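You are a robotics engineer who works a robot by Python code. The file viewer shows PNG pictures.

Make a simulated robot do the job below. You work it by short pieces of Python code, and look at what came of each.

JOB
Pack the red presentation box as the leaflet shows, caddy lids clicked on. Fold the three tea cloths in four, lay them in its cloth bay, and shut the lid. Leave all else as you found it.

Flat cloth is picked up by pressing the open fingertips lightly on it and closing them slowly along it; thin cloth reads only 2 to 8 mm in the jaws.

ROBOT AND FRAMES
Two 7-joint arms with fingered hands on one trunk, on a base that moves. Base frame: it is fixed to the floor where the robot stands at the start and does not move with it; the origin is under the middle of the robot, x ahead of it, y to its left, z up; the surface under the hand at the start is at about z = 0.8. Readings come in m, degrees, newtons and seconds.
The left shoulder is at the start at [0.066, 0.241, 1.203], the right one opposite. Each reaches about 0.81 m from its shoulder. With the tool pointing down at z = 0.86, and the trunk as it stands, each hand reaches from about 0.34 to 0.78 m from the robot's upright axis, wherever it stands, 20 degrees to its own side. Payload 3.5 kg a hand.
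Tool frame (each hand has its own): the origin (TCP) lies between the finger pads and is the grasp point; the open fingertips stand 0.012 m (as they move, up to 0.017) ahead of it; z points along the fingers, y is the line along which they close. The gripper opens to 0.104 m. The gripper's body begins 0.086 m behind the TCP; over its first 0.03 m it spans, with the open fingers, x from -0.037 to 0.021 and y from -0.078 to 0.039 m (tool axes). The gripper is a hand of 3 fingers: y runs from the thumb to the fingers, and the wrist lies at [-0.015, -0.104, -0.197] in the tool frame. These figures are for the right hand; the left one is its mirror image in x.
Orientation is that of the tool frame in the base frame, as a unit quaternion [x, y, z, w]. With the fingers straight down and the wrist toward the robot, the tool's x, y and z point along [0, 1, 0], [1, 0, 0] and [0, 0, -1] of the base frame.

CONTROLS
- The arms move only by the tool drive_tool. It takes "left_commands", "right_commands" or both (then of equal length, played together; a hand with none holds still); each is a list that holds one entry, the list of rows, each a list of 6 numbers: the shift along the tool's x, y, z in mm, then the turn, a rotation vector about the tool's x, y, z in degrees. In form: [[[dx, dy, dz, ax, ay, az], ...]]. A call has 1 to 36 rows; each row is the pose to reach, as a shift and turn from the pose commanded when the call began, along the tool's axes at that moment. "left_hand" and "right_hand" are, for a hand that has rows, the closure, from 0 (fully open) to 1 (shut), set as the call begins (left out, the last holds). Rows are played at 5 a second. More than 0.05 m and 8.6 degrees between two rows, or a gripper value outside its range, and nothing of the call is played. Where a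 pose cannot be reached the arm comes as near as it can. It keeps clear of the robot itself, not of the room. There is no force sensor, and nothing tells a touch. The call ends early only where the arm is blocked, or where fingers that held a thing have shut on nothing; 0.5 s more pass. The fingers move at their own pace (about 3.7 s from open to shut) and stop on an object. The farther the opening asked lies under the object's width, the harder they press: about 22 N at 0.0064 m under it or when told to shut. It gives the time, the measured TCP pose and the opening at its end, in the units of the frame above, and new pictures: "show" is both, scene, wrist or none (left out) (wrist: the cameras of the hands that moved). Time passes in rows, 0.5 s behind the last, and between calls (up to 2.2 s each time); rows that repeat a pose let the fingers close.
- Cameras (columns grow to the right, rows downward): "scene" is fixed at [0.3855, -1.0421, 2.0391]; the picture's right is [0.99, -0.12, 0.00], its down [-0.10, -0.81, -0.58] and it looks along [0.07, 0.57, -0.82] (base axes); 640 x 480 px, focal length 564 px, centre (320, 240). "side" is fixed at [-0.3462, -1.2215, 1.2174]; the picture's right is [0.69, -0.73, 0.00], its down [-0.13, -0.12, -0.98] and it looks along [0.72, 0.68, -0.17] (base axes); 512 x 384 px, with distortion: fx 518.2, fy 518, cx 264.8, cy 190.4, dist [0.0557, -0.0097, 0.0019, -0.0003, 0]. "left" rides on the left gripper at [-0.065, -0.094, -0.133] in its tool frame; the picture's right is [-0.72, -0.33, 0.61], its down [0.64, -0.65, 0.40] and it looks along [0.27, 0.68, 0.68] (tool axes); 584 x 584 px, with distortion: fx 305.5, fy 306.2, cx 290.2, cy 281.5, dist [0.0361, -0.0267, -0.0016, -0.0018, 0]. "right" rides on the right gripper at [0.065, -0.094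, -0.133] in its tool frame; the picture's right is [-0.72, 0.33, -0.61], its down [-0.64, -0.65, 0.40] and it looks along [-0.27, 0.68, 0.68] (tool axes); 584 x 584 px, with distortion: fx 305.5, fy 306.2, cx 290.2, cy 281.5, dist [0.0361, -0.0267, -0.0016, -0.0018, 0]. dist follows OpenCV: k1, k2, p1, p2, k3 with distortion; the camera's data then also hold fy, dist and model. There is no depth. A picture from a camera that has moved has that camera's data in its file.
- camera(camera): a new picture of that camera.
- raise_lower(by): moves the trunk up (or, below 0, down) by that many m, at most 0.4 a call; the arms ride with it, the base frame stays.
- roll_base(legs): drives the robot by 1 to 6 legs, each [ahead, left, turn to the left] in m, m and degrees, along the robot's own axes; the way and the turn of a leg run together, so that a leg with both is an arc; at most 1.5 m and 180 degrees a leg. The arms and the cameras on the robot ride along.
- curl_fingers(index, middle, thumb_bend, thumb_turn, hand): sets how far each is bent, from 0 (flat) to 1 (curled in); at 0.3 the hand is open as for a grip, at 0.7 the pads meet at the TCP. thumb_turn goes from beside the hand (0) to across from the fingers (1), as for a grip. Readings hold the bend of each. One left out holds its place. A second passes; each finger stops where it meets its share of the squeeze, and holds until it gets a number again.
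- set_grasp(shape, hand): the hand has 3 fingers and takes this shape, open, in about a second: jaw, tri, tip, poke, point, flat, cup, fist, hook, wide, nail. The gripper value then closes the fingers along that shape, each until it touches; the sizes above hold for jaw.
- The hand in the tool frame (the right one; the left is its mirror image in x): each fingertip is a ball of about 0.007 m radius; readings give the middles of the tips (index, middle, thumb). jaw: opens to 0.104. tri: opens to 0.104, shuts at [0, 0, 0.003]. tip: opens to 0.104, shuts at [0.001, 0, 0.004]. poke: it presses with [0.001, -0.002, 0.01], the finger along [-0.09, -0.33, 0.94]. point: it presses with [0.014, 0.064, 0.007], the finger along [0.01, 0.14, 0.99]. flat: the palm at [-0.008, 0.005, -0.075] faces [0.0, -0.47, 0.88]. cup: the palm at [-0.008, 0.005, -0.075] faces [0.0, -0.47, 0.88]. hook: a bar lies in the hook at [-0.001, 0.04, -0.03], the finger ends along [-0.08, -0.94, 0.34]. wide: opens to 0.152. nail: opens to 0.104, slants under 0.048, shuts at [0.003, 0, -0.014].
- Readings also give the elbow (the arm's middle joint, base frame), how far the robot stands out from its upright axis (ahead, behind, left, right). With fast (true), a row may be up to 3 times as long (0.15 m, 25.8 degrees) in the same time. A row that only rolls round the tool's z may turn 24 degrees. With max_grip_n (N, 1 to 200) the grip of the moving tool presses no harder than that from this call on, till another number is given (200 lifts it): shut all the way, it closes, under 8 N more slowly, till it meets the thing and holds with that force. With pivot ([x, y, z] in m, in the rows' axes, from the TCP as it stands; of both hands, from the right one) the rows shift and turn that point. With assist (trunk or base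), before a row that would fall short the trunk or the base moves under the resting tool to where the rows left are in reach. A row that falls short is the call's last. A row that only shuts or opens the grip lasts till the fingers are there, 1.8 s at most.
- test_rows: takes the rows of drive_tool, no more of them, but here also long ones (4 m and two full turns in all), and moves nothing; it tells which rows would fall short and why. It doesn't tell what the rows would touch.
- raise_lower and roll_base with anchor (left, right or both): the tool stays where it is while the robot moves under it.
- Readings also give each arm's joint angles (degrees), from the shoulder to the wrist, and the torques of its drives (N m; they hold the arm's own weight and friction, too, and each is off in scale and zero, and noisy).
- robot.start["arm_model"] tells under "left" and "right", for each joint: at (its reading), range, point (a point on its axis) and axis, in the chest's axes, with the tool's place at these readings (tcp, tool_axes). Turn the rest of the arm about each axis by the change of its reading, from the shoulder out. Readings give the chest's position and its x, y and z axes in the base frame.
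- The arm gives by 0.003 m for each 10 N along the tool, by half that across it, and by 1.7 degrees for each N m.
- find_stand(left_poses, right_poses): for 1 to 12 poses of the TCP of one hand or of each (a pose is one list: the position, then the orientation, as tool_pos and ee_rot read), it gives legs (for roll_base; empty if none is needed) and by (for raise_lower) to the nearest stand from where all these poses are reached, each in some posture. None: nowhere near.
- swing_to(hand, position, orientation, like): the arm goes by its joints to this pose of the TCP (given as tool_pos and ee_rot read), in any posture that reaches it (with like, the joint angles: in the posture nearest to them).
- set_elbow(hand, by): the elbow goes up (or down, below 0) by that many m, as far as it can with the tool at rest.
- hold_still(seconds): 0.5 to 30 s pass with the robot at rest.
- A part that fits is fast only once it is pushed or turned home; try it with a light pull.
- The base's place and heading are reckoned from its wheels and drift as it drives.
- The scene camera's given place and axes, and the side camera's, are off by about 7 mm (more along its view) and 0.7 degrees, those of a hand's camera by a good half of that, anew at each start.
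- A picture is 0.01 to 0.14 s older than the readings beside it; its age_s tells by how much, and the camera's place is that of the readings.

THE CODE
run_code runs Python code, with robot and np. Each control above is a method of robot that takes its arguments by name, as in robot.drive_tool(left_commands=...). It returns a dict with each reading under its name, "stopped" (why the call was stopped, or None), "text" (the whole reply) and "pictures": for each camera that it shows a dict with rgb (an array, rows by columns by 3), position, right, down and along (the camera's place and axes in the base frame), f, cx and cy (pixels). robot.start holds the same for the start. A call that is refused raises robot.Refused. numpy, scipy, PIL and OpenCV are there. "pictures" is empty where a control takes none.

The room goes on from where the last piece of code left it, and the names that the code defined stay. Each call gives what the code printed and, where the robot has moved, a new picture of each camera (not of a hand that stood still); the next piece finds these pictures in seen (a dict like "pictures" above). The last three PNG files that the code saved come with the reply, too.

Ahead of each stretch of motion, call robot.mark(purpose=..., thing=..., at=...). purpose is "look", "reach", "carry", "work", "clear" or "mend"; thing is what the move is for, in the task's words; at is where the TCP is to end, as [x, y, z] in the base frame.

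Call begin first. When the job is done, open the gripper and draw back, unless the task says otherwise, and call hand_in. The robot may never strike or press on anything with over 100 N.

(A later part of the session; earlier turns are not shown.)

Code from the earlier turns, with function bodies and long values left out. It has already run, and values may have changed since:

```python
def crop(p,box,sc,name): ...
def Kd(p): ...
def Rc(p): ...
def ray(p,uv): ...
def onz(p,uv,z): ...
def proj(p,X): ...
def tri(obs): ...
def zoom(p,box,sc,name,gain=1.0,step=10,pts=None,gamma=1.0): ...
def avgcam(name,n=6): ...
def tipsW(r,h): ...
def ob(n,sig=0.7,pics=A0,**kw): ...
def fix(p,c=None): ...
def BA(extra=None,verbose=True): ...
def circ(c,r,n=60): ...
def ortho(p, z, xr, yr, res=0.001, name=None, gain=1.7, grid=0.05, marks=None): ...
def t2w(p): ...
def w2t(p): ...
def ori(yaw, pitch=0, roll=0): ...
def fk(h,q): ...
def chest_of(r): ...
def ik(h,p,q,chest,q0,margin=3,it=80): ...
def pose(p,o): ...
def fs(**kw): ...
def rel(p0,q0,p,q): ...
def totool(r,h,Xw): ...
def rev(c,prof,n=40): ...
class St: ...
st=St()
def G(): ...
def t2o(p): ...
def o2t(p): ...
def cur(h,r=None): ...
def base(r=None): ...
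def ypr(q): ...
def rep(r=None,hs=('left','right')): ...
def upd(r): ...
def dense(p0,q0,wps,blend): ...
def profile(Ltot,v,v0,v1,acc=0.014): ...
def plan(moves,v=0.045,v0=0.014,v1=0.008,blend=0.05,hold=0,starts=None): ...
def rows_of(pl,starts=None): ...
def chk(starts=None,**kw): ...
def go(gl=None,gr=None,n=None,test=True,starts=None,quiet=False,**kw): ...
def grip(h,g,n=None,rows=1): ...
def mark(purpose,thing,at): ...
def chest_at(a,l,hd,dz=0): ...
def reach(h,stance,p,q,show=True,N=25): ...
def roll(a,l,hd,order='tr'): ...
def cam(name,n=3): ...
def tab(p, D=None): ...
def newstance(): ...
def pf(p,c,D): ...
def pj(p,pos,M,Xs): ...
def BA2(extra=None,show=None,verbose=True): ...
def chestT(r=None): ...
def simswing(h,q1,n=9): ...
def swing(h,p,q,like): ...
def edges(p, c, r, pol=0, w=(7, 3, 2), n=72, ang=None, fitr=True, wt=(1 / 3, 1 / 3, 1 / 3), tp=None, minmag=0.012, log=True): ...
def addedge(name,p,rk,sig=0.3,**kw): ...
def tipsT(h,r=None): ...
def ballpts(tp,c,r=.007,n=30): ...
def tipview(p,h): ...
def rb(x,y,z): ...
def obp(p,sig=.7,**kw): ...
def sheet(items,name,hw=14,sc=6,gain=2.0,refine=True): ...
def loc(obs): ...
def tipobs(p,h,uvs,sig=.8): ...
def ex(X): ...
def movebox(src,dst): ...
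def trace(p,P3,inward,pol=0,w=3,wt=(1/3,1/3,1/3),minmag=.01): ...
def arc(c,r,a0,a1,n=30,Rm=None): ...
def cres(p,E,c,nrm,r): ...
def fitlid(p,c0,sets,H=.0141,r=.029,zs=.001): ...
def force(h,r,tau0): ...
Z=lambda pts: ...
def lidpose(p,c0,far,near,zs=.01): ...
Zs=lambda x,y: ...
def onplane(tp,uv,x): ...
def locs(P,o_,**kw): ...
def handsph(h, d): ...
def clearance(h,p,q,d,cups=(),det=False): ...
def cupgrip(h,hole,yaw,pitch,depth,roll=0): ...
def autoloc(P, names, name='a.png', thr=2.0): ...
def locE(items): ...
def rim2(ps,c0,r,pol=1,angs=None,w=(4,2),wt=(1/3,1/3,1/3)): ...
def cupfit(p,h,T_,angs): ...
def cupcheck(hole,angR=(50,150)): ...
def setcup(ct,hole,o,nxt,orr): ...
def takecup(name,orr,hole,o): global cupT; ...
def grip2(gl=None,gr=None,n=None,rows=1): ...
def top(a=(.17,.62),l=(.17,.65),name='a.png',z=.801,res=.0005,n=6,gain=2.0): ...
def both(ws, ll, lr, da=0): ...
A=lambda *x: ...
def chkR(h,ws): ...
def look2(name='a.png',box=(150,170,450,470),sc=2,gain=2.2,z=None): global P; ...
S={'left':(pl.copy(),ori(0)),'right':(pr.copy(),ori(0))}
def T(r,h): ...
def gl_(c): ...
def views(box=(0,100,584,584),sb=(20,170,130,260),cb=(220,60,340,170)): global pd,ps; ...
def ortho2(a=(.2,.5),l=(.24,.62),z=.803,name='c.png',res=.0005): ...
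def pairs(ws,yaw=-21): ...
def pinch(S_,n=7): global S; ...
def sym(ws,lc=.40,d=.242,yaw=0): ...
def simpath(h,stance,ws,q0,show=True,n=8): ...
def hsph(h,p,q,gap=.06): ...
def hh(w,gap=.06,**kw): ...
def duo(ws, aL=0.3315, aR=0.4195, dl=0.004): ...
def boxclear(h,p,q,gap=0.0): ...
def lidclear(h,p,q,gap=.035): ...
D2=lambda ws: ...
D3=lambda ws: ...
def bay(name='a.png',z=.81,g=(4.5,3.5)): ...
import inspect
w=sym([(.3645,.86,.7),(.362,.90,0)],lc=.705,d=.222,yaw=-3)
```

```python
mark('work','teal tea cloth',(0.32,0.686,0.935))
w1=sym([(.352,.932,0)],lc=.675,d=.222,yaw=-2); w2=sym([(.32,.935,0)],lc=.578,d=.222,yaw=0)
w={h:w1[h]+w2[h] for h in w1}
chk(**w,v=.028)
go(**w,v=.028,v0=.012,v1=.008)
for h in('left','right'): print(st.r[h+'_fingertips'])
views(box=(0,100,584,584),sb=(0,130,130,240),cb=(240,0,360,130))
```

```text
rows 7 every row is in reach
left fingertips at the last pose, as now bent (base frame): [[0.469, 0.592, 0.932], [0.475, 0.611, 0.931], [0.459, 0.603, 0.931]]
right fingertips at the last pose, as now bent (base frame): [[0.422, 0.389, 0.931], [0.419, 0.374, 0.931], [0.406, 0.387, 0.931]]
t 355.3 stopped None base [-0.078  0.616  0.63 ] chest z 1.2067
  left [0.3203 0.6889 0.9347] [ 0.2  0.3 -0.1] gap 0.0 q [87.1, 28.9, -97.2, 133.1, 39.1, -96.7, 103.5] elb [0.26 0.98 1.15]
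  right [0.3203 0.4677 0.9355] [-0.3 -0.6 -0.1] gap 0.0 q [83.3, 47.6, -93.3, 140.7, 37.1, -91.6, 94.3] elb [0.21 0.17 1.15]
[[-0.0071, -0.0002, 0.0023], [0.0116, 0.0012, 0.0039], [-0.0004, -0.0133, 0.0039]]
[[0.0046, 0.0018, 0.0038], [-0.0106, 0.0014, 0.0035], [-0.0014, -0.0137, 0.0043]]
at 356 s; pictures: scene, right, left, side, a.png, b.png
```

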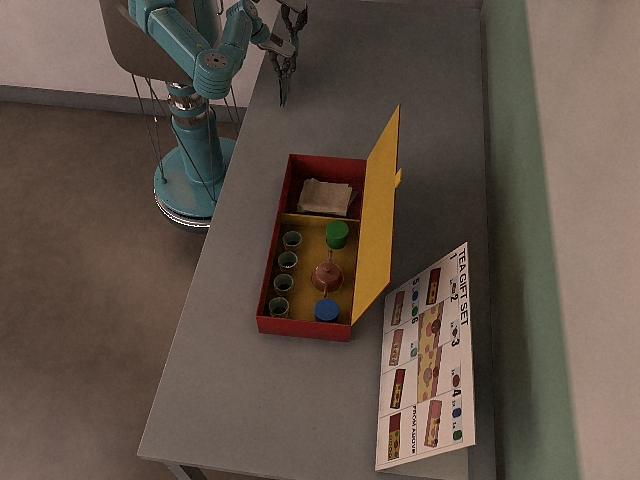

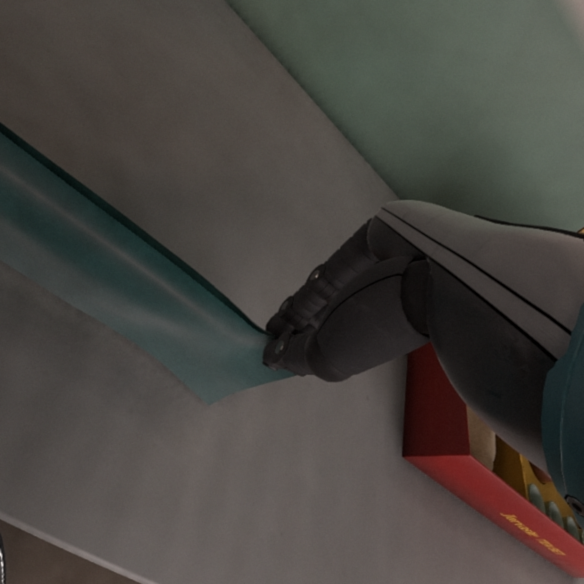

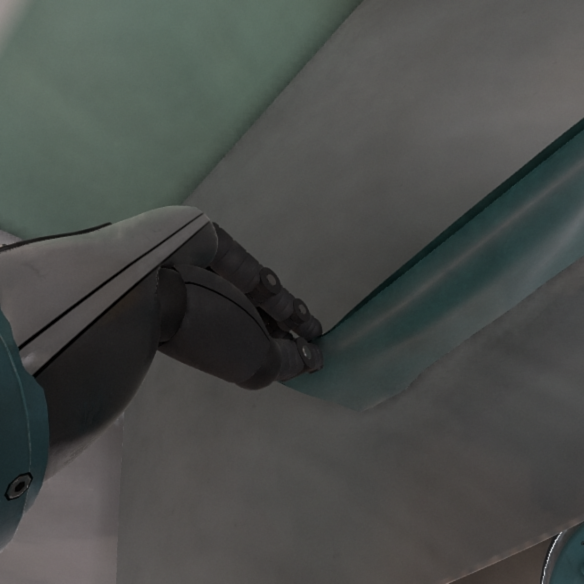

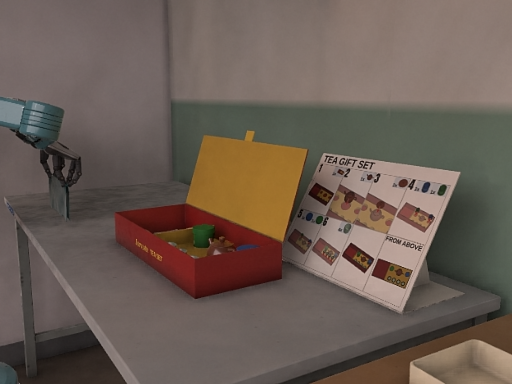

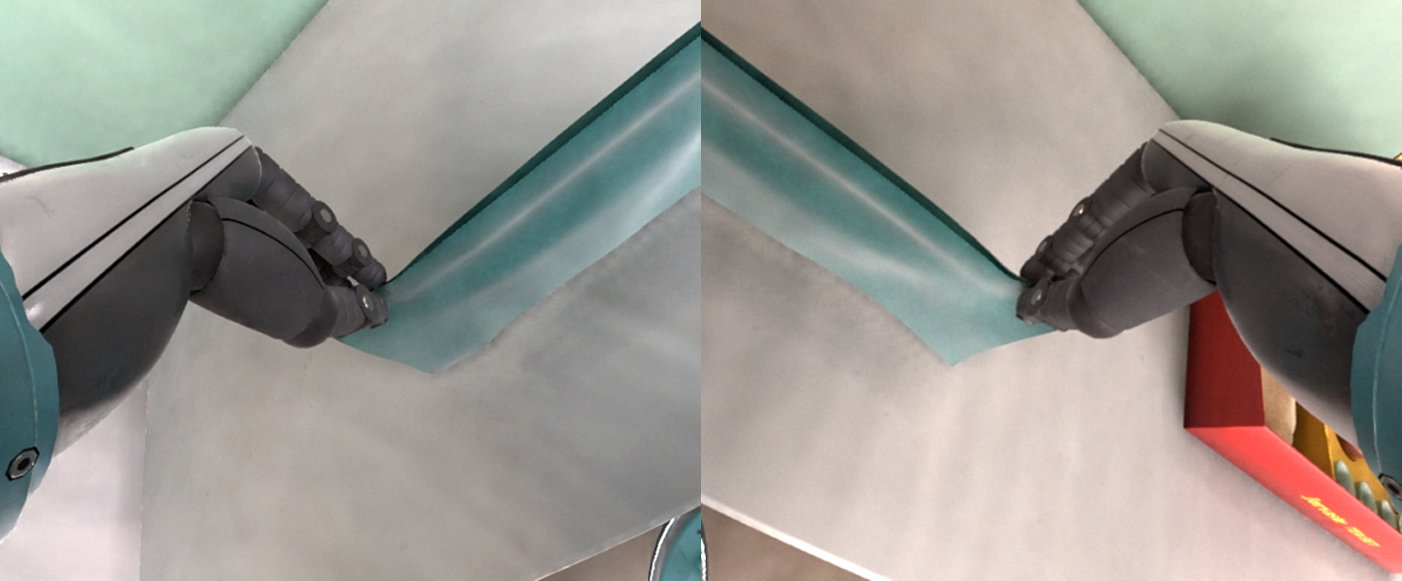

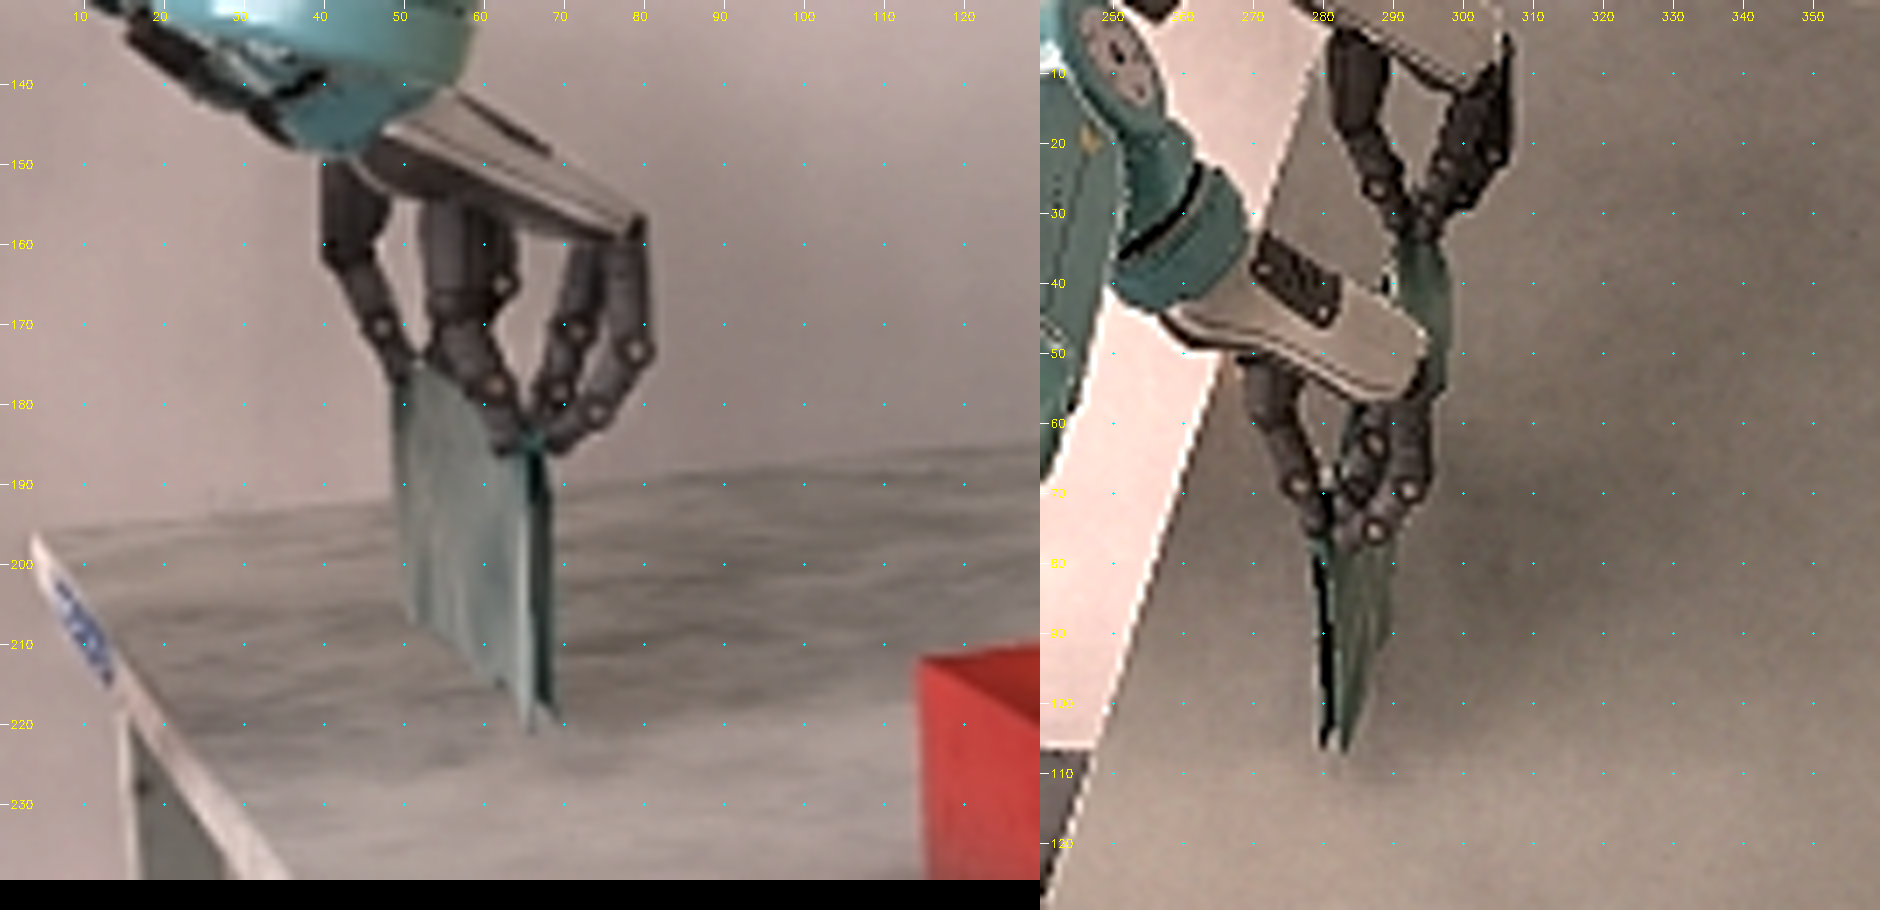

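```python
mark('work','teal tea cloth',(0.497,0.689,0.827))
w=sym([(.355,.915,0),(.395,.893,0),(.445,.858,0),(.497,.827,0)],lc=.578,d=.222,yaw=0)
chk(**w,v=.024)
go(**w,v=.024,v0=.014,v1=.008)
views(box=(0,100,584,584),sb=(20,150,150,250),cb=(250,10,370,130))
ortho2(a=(.3,.58),l=(.40,.76))
```

```text
rows 11 every row is in reach
left fingertips at the last pose, as now bent (base frame): [[0.641, 0.551, 0.823], [0.646, 0.569, 0.822], [0.63, 0.561, 0.822]]
right fingertips at the last pose, as now bent (base frame): [[0.595, 0.347, 0.824], [0.591, 0.332, 0.824], [0.579, 0.345, 0.824]]
t 359.1 stopped None base [-0.078  0.616  0.63 ] chest z 1.2079
  left [0.4958 0.6885 0.8266] [-0.3 -0.4  0. ] gap 0.0 q [80.2, 20.0, -100.3, 83.6, 37.1, -62.2, 81.8] elb [0.26 0.94 1.12]
  right [0.4978 0.4669 0.828 ] [-0.   0.3  0. ] gap 0.0 q [77.3, 33.9, -96.0, 91.1, 34.5, -59.6, 76.8] elb [0.24 0.23 1.11]
at 359 s; pictures: scene, right, left, side, a.png, b.png, c.png
```

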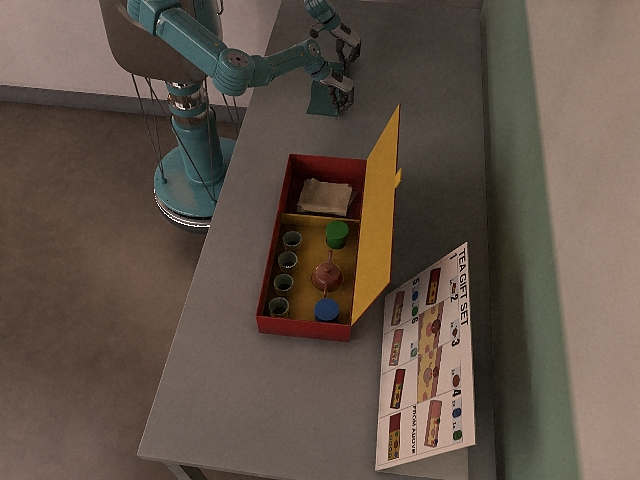

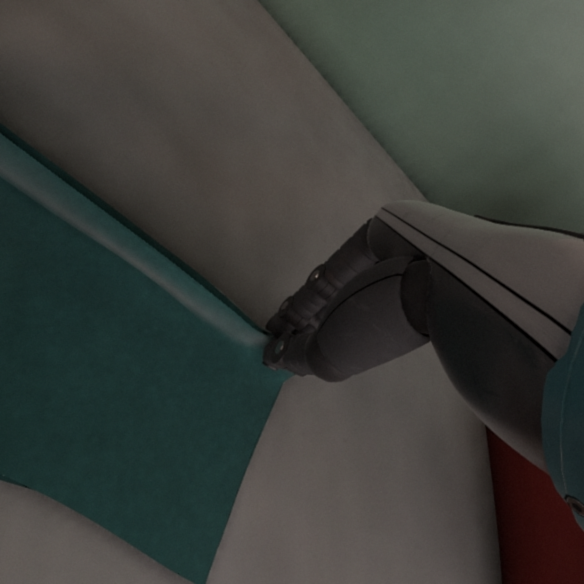

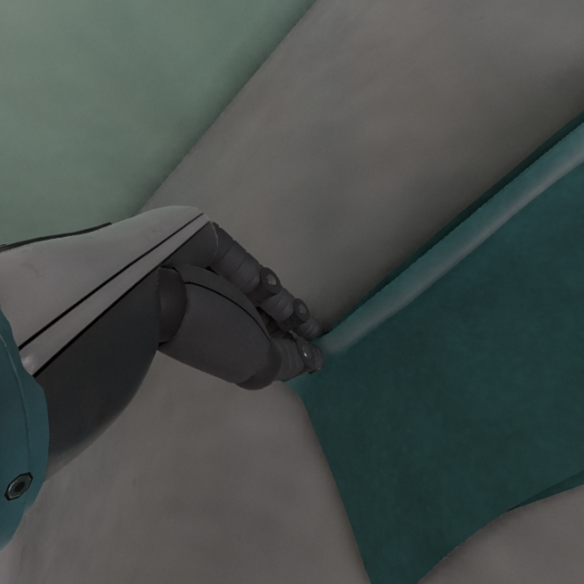

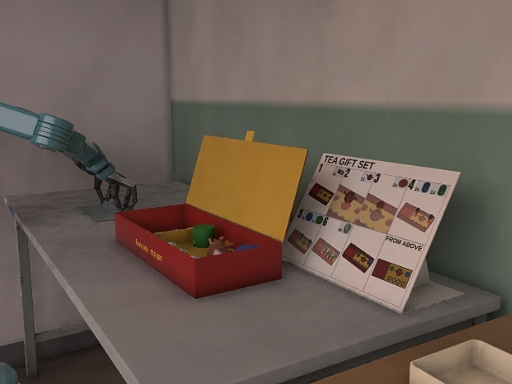

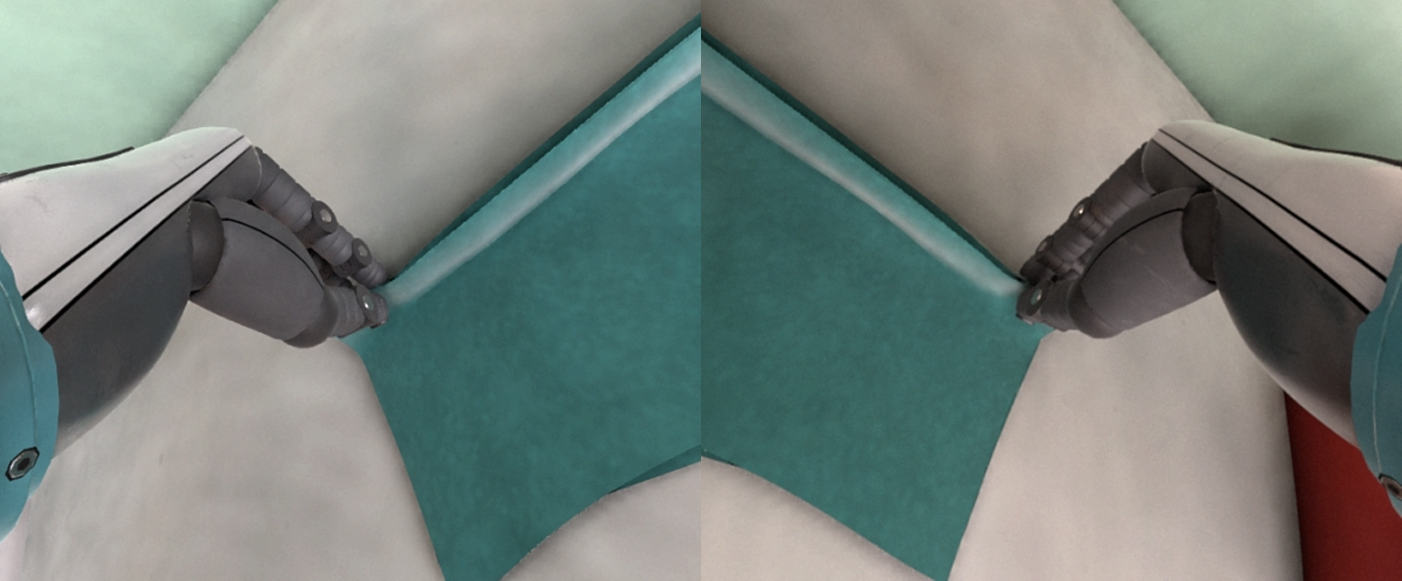

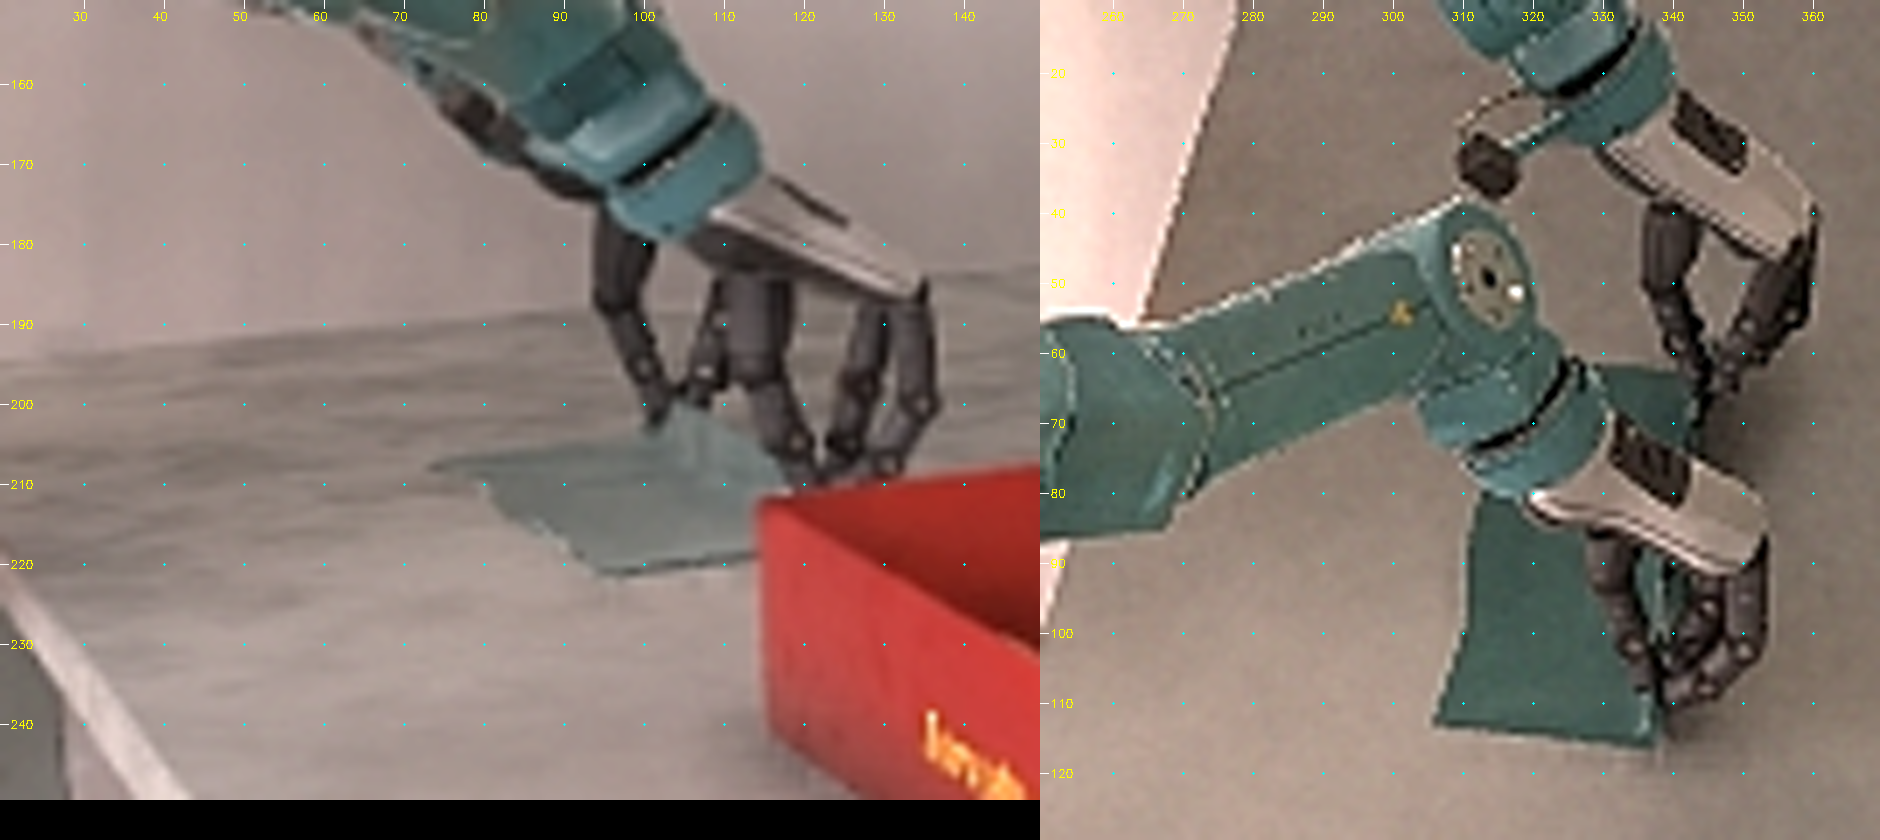

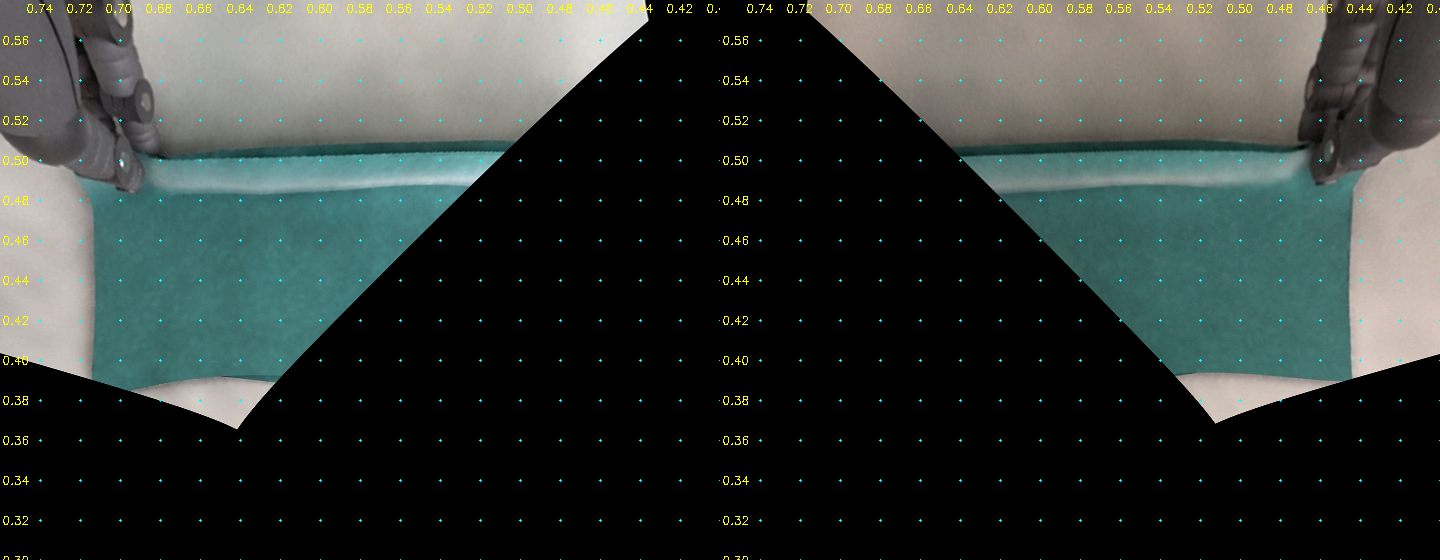

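```python
mark('clear','teal tea cloth',(0.515,0.689,0.826))
w=sym([(.516,.826,0)],lc=.578,d=.222,yaw=0)
go(**w,v=.005,v0=.004,v1=.004,gl=.72,gr=.72)
views(box=(0,100,584,584),sb=(20,150,150,250),cb=(250,10,370,130))
ortho2(a=(.3,.58),l=(.40,.76))
```

```text
t 360.6 stopped None base [-0.078  0.616  0.63 ] chest z 1.2079
  left [0.5165 0.6893 0.8262] [ 0.3 -0.   0.2] gap 0.03 q [80.1, 17.9, -99.5, 77.7, 38.2, -60.0, 79.0] elb [0.27 0.92 1.11]
  right [0.5161 0.4677 0.8262] [0.1 0.4 0.1] gap 0.0313 q [77.4, 31.7, -95.4, 85.7, 36.3, -57.3, 74.0] elb [0.25 0.24 1.11]
at 361 s; pictures: scene, right, left, side, a.png, b.png, c.png
```

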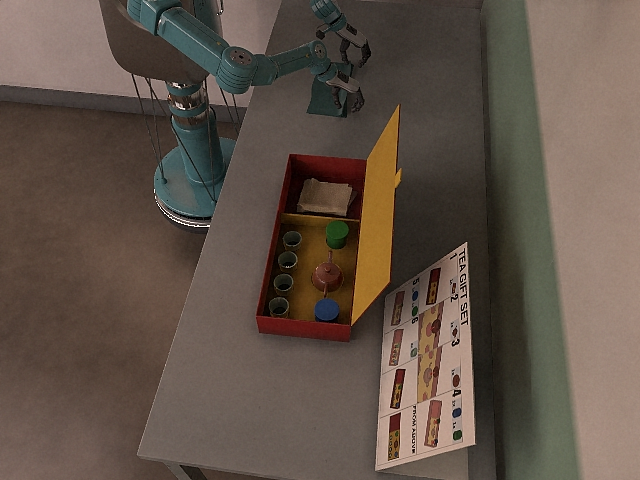

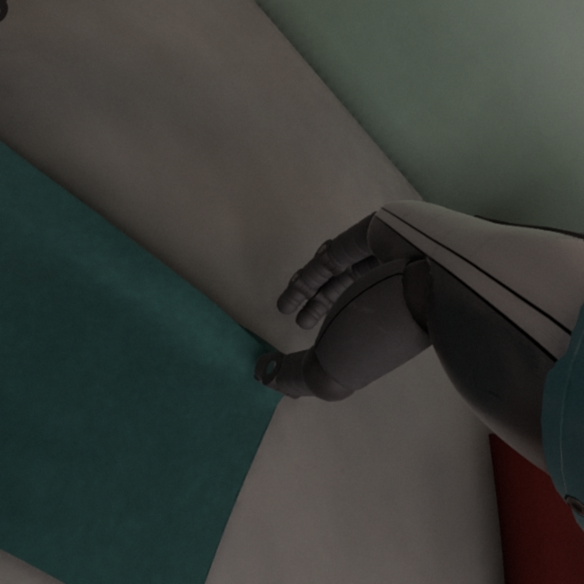

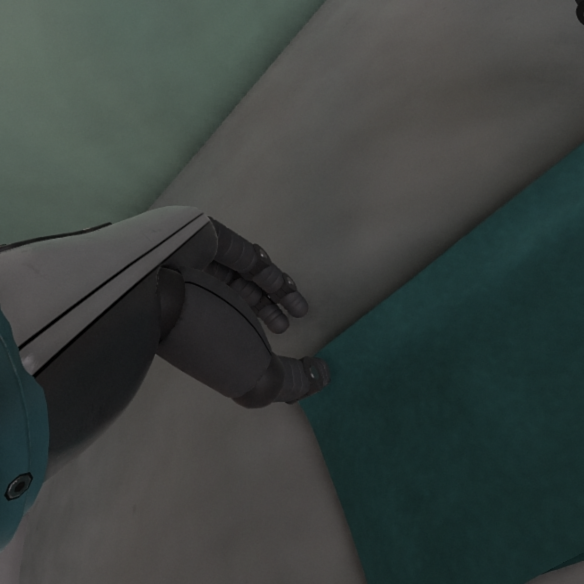

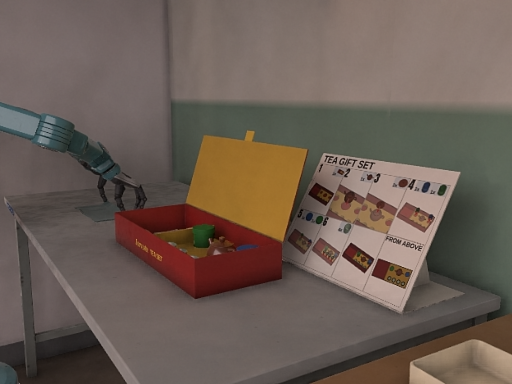

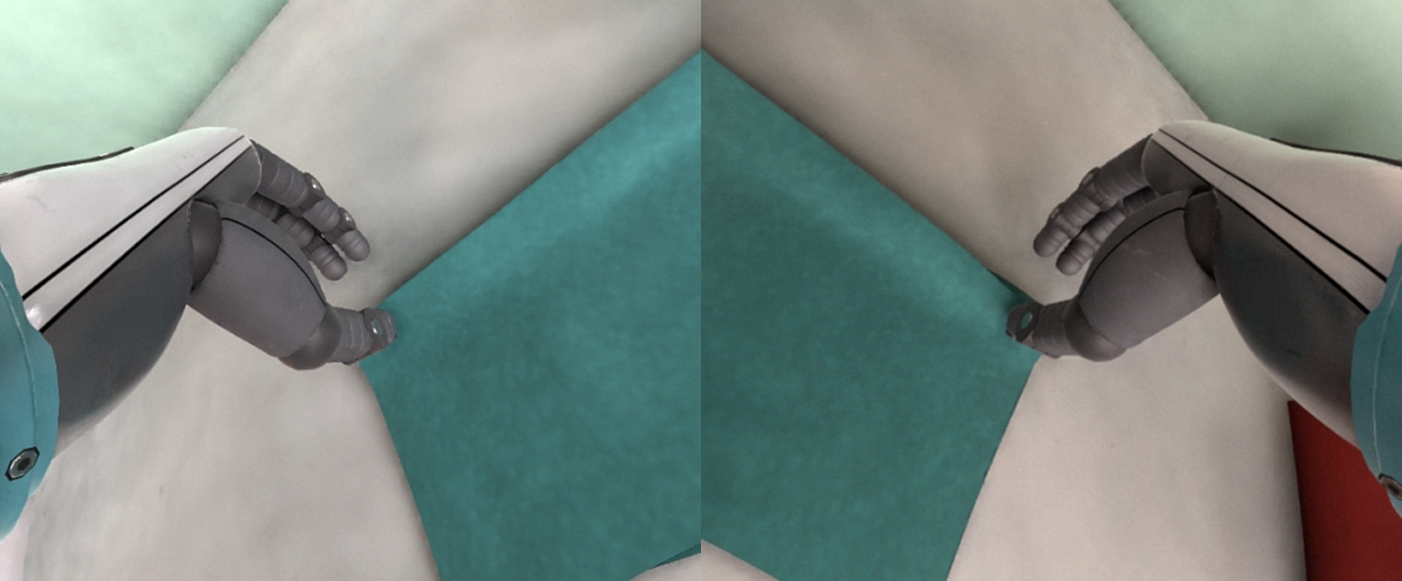

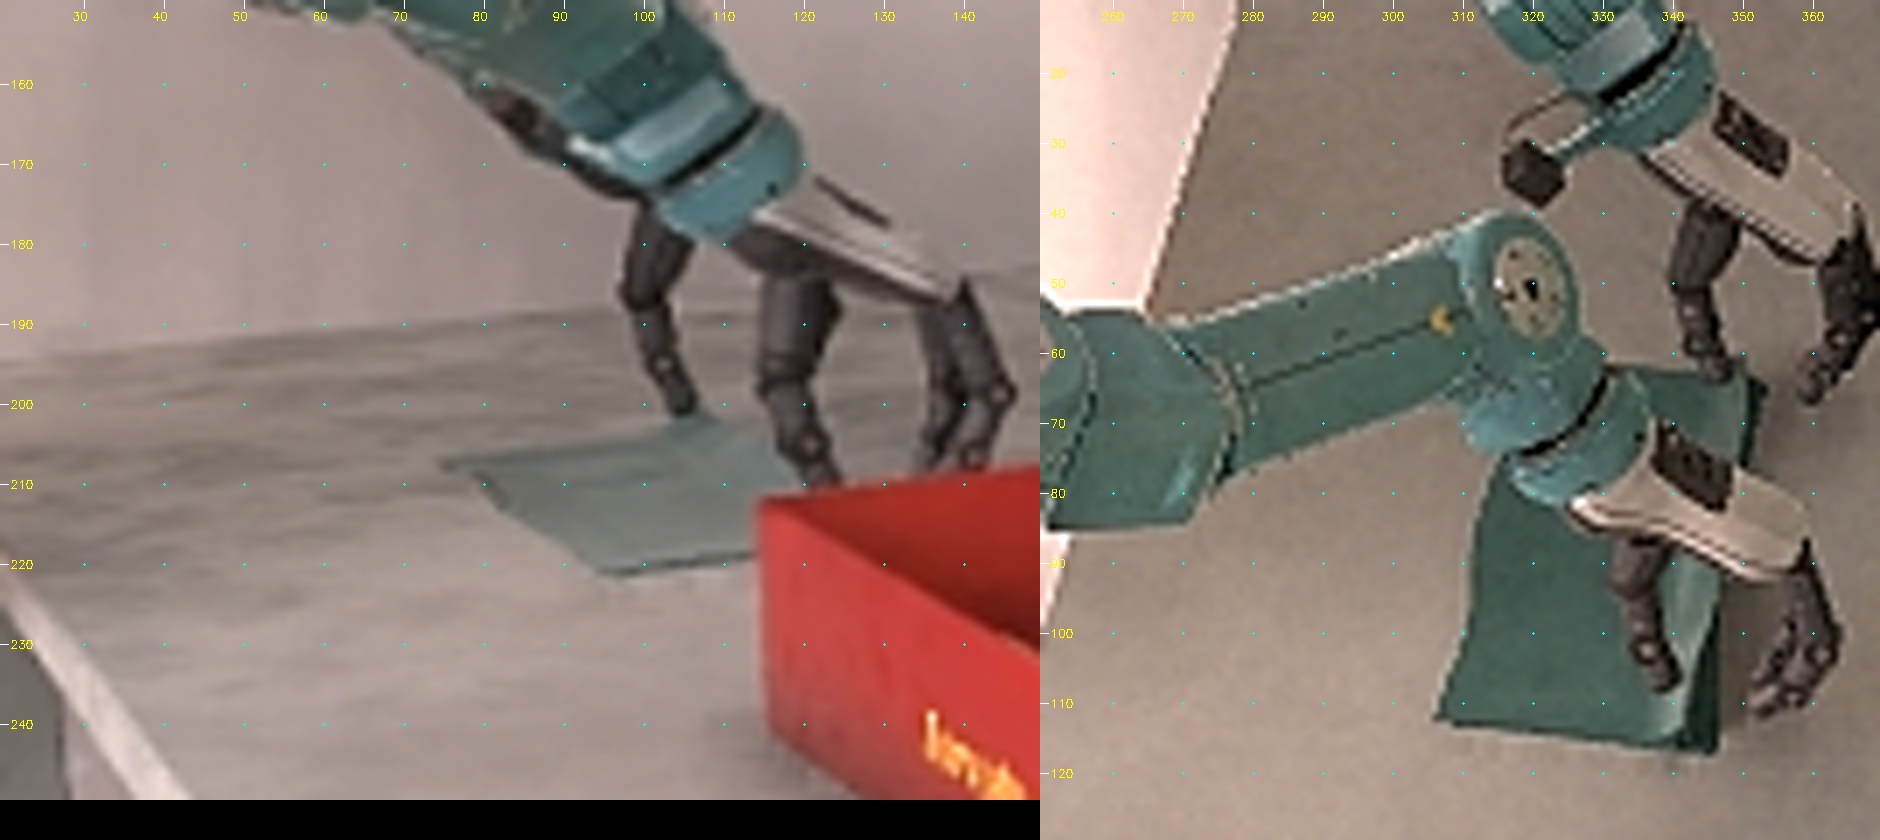

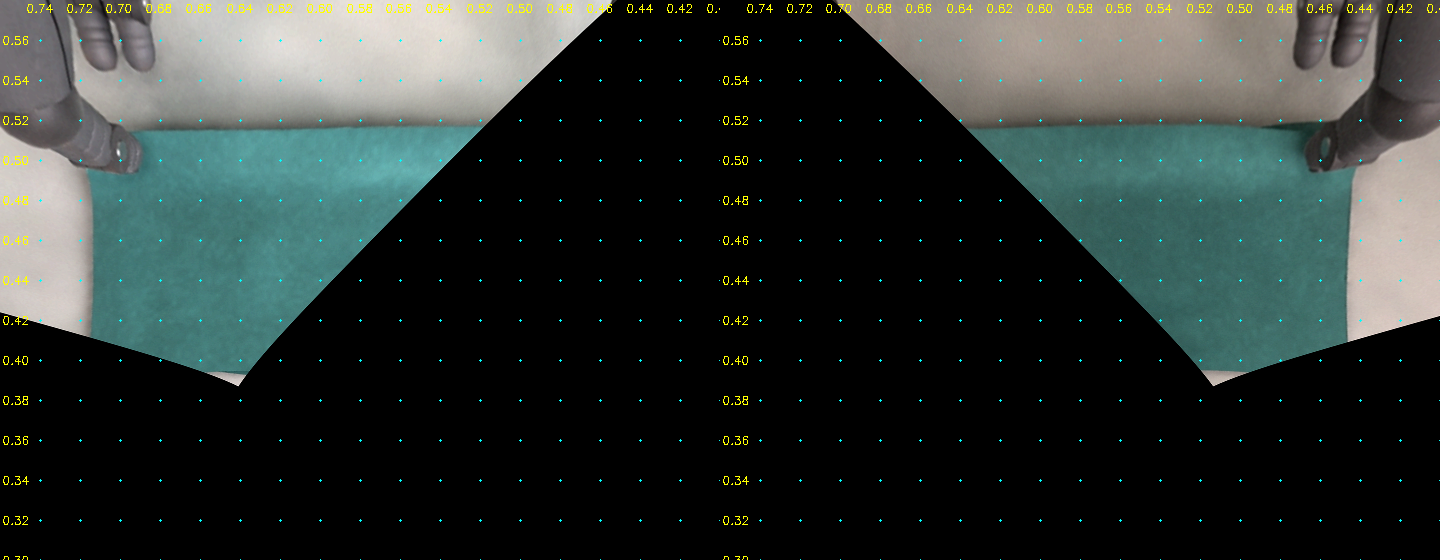

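```python
mark('reach','teal tea cloth',(0.45,0.68,0.90))
w=dict(left=[(A(.519,.689,.855),ori(-3)),(A(.46,.675,.90),ori(-35))],right=[(A(.519,.467,.855),ori(3)),(A(.495,.483,.90),ori(35))])
chk(**w,v=.03); 
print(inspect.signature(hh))
print(hh(w,.06,v=.03))
```

```text
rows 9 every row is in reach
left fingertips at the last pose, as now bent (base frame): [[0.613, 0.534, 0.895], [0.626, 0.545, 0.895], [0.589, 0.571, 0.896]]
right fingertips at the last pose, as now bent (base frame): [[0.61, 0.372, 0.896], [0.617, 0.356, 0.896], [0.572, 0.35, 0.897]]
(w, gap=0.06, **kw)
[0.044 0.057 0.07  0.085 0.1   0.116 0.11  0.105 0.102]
at 361 s; pictures: scene, side
```

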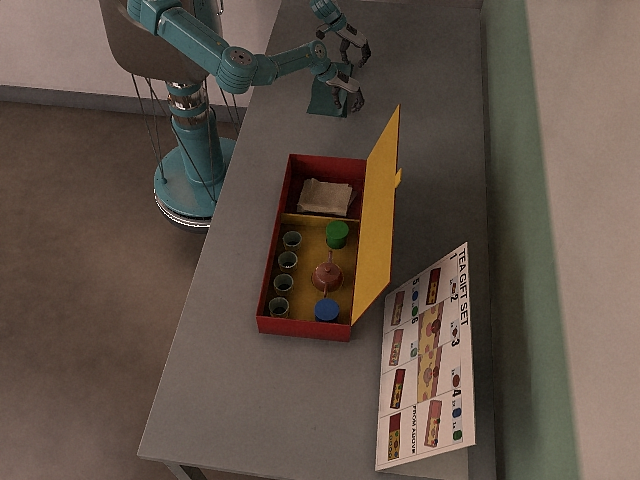

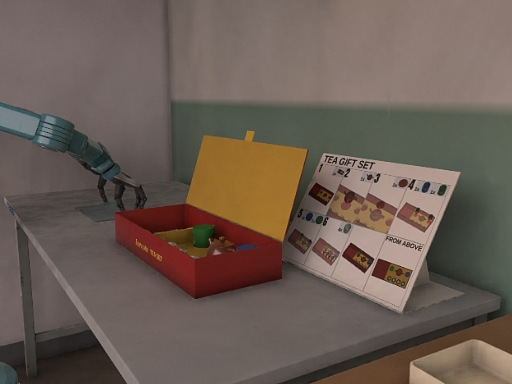

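```python
go(**w,v=.03,v0=.012,v1=.012,gl=.42,gr=.42)
views(box=(0,100,584,584),sb=(20,150,150,250),cb=(270,30,380,140))
ortho2(a=(.32,.58),l=(.40,.76))
```

```text
t 363.0 stopped None base [-0.078  0.616  0.63 ] chest z 1.208
  left [0.4598 0.6753 0.8993] [-35.2  -0.1   0.1] gap 0.0588 q [90.0, 30.4, -100.8, 97.4, 55.4, -47.4, 45.8] elb [0.26 0.99 1.17]
  right [0.4955 0.4825 0.8998] [35.  -0.4  0.2] gap 0.058 q [88.1, 39.6, -97.1, 92.0, 66.0, -43.5, 27.7] elb [0.24 0.21 1.16]
at 363 s; pictures: scene, right, left, side, a.png, b.png, c.png
```

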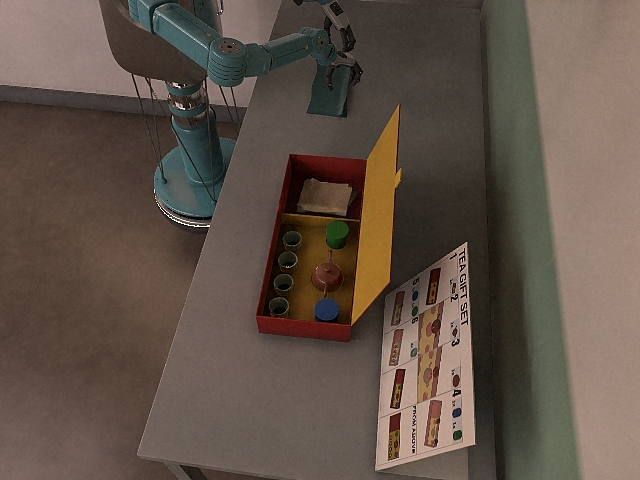

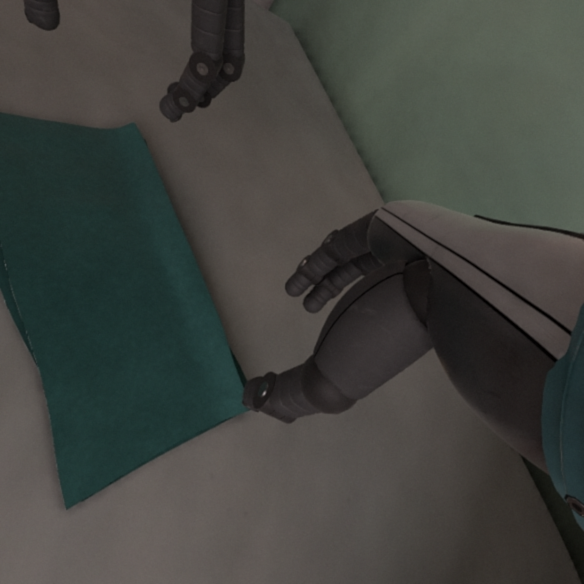

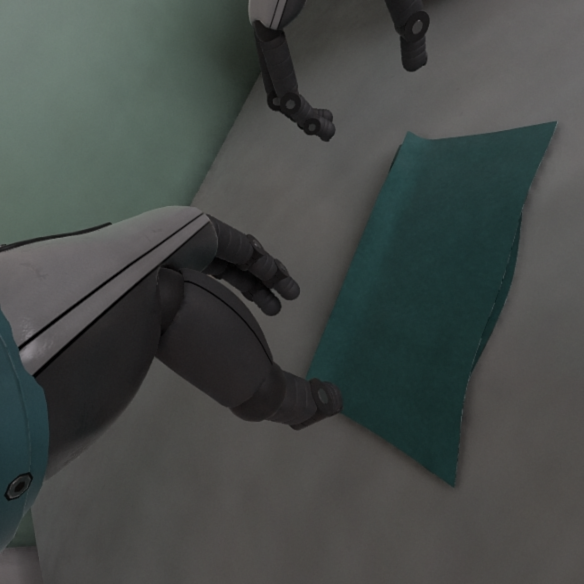

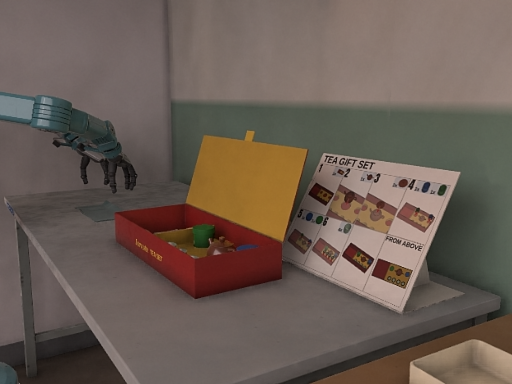

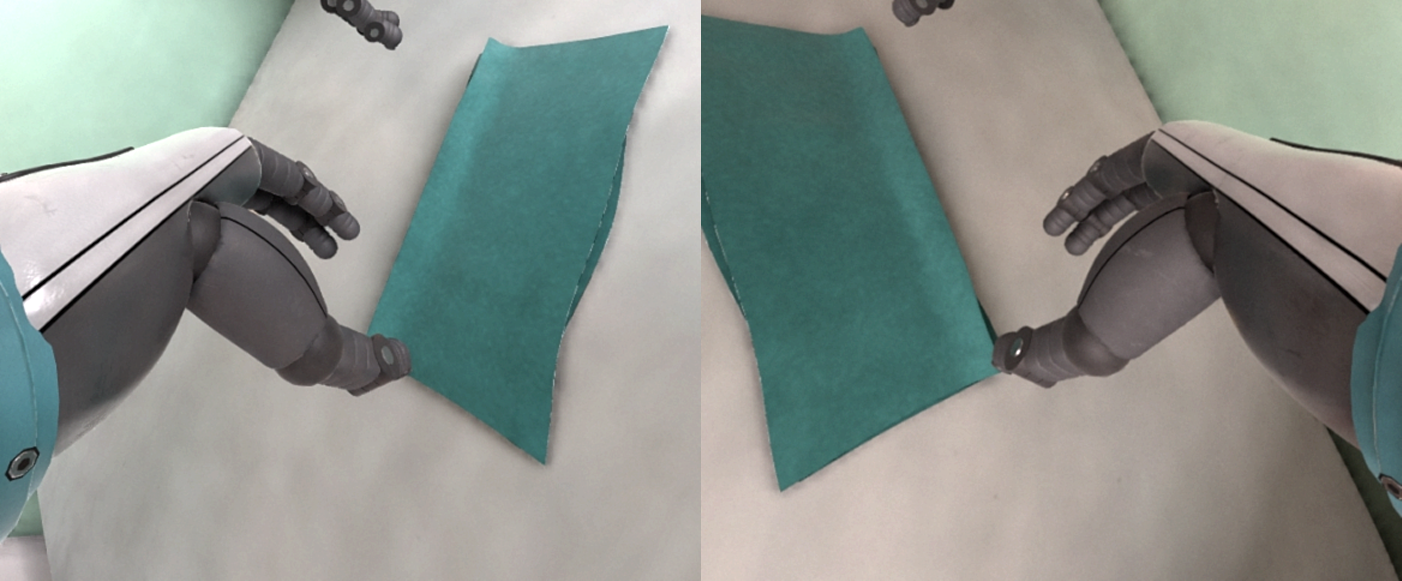

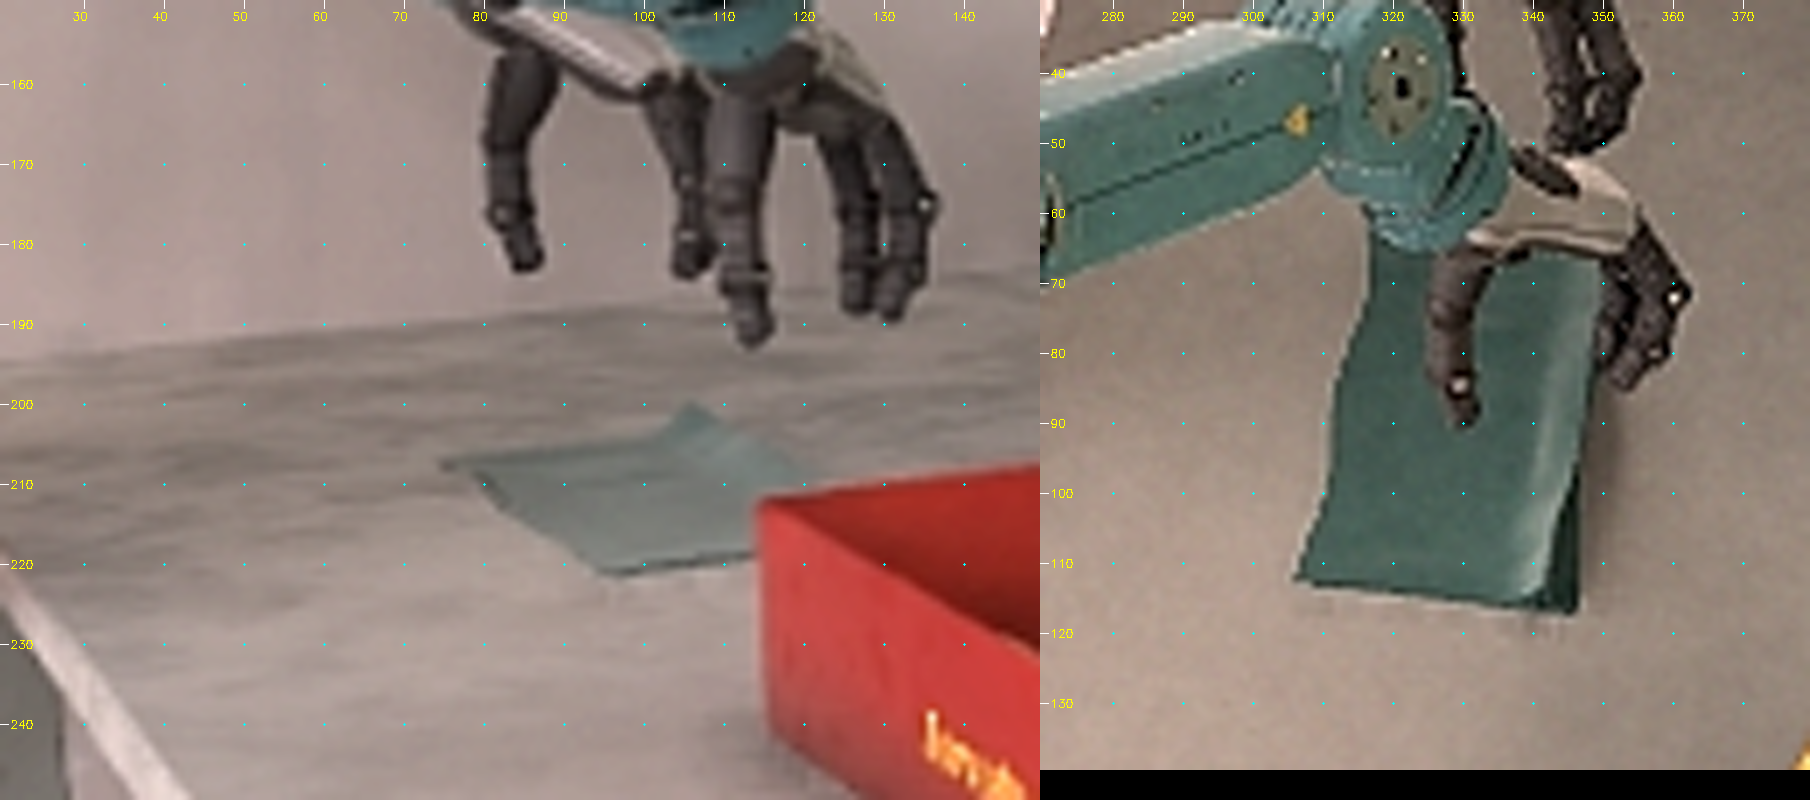

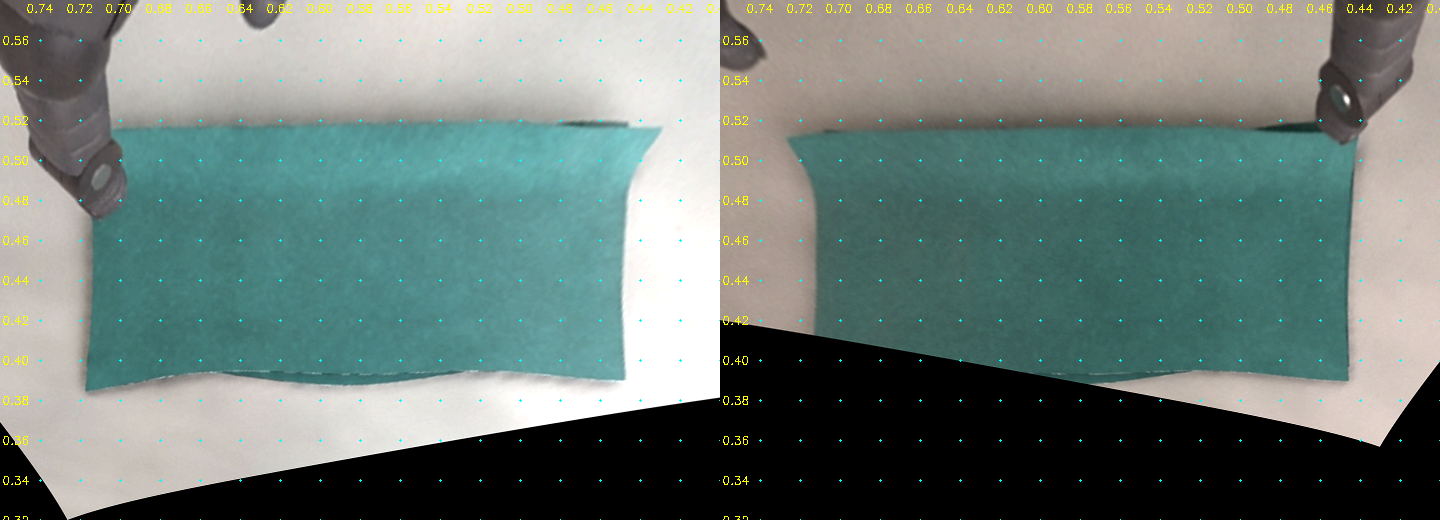

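```python
mark('reach','teal tea cloth',(0.412,0.58,0.836))
w=dict(left=[(A(.415,.625,.885),ori(-72)),(A(.4115,.5795,.858),ori(-90,.7)),(A(.4115,.5795,.838),ori(-90,.7))],
       right=[(A(.496,.535,.885),ori(72)),(A(.4945,.5795,.858),ori(90,.7)),(A(.4945,.5795,.838),ori(90,.7))])
chk(**w,v=.024,blend=.03); print(hh(w,.062,v=.024,blend=.03))
```

```text
rows 16 every row is in reach
left fingertips at the last pose, as now bent (base frame): [[0.52, 0.437, 0.835], [0.536, 0.433, 0.835], [0.543, 0.509, 0.835]]
right fingertips at the last pose, as now bent (base frame): [[0.618, 0.491, 0.834], [0.634, 0.487, 0.834], [0.606, 0.416, 0.835]]
[0.094 0.081 0.069 0.06  0.048 0.039 0.033 0.031 0.031 0.031 0.03  0.024
 0.023 0.025 0.025 0.025]
at 363 s; pictures: scene, side
```

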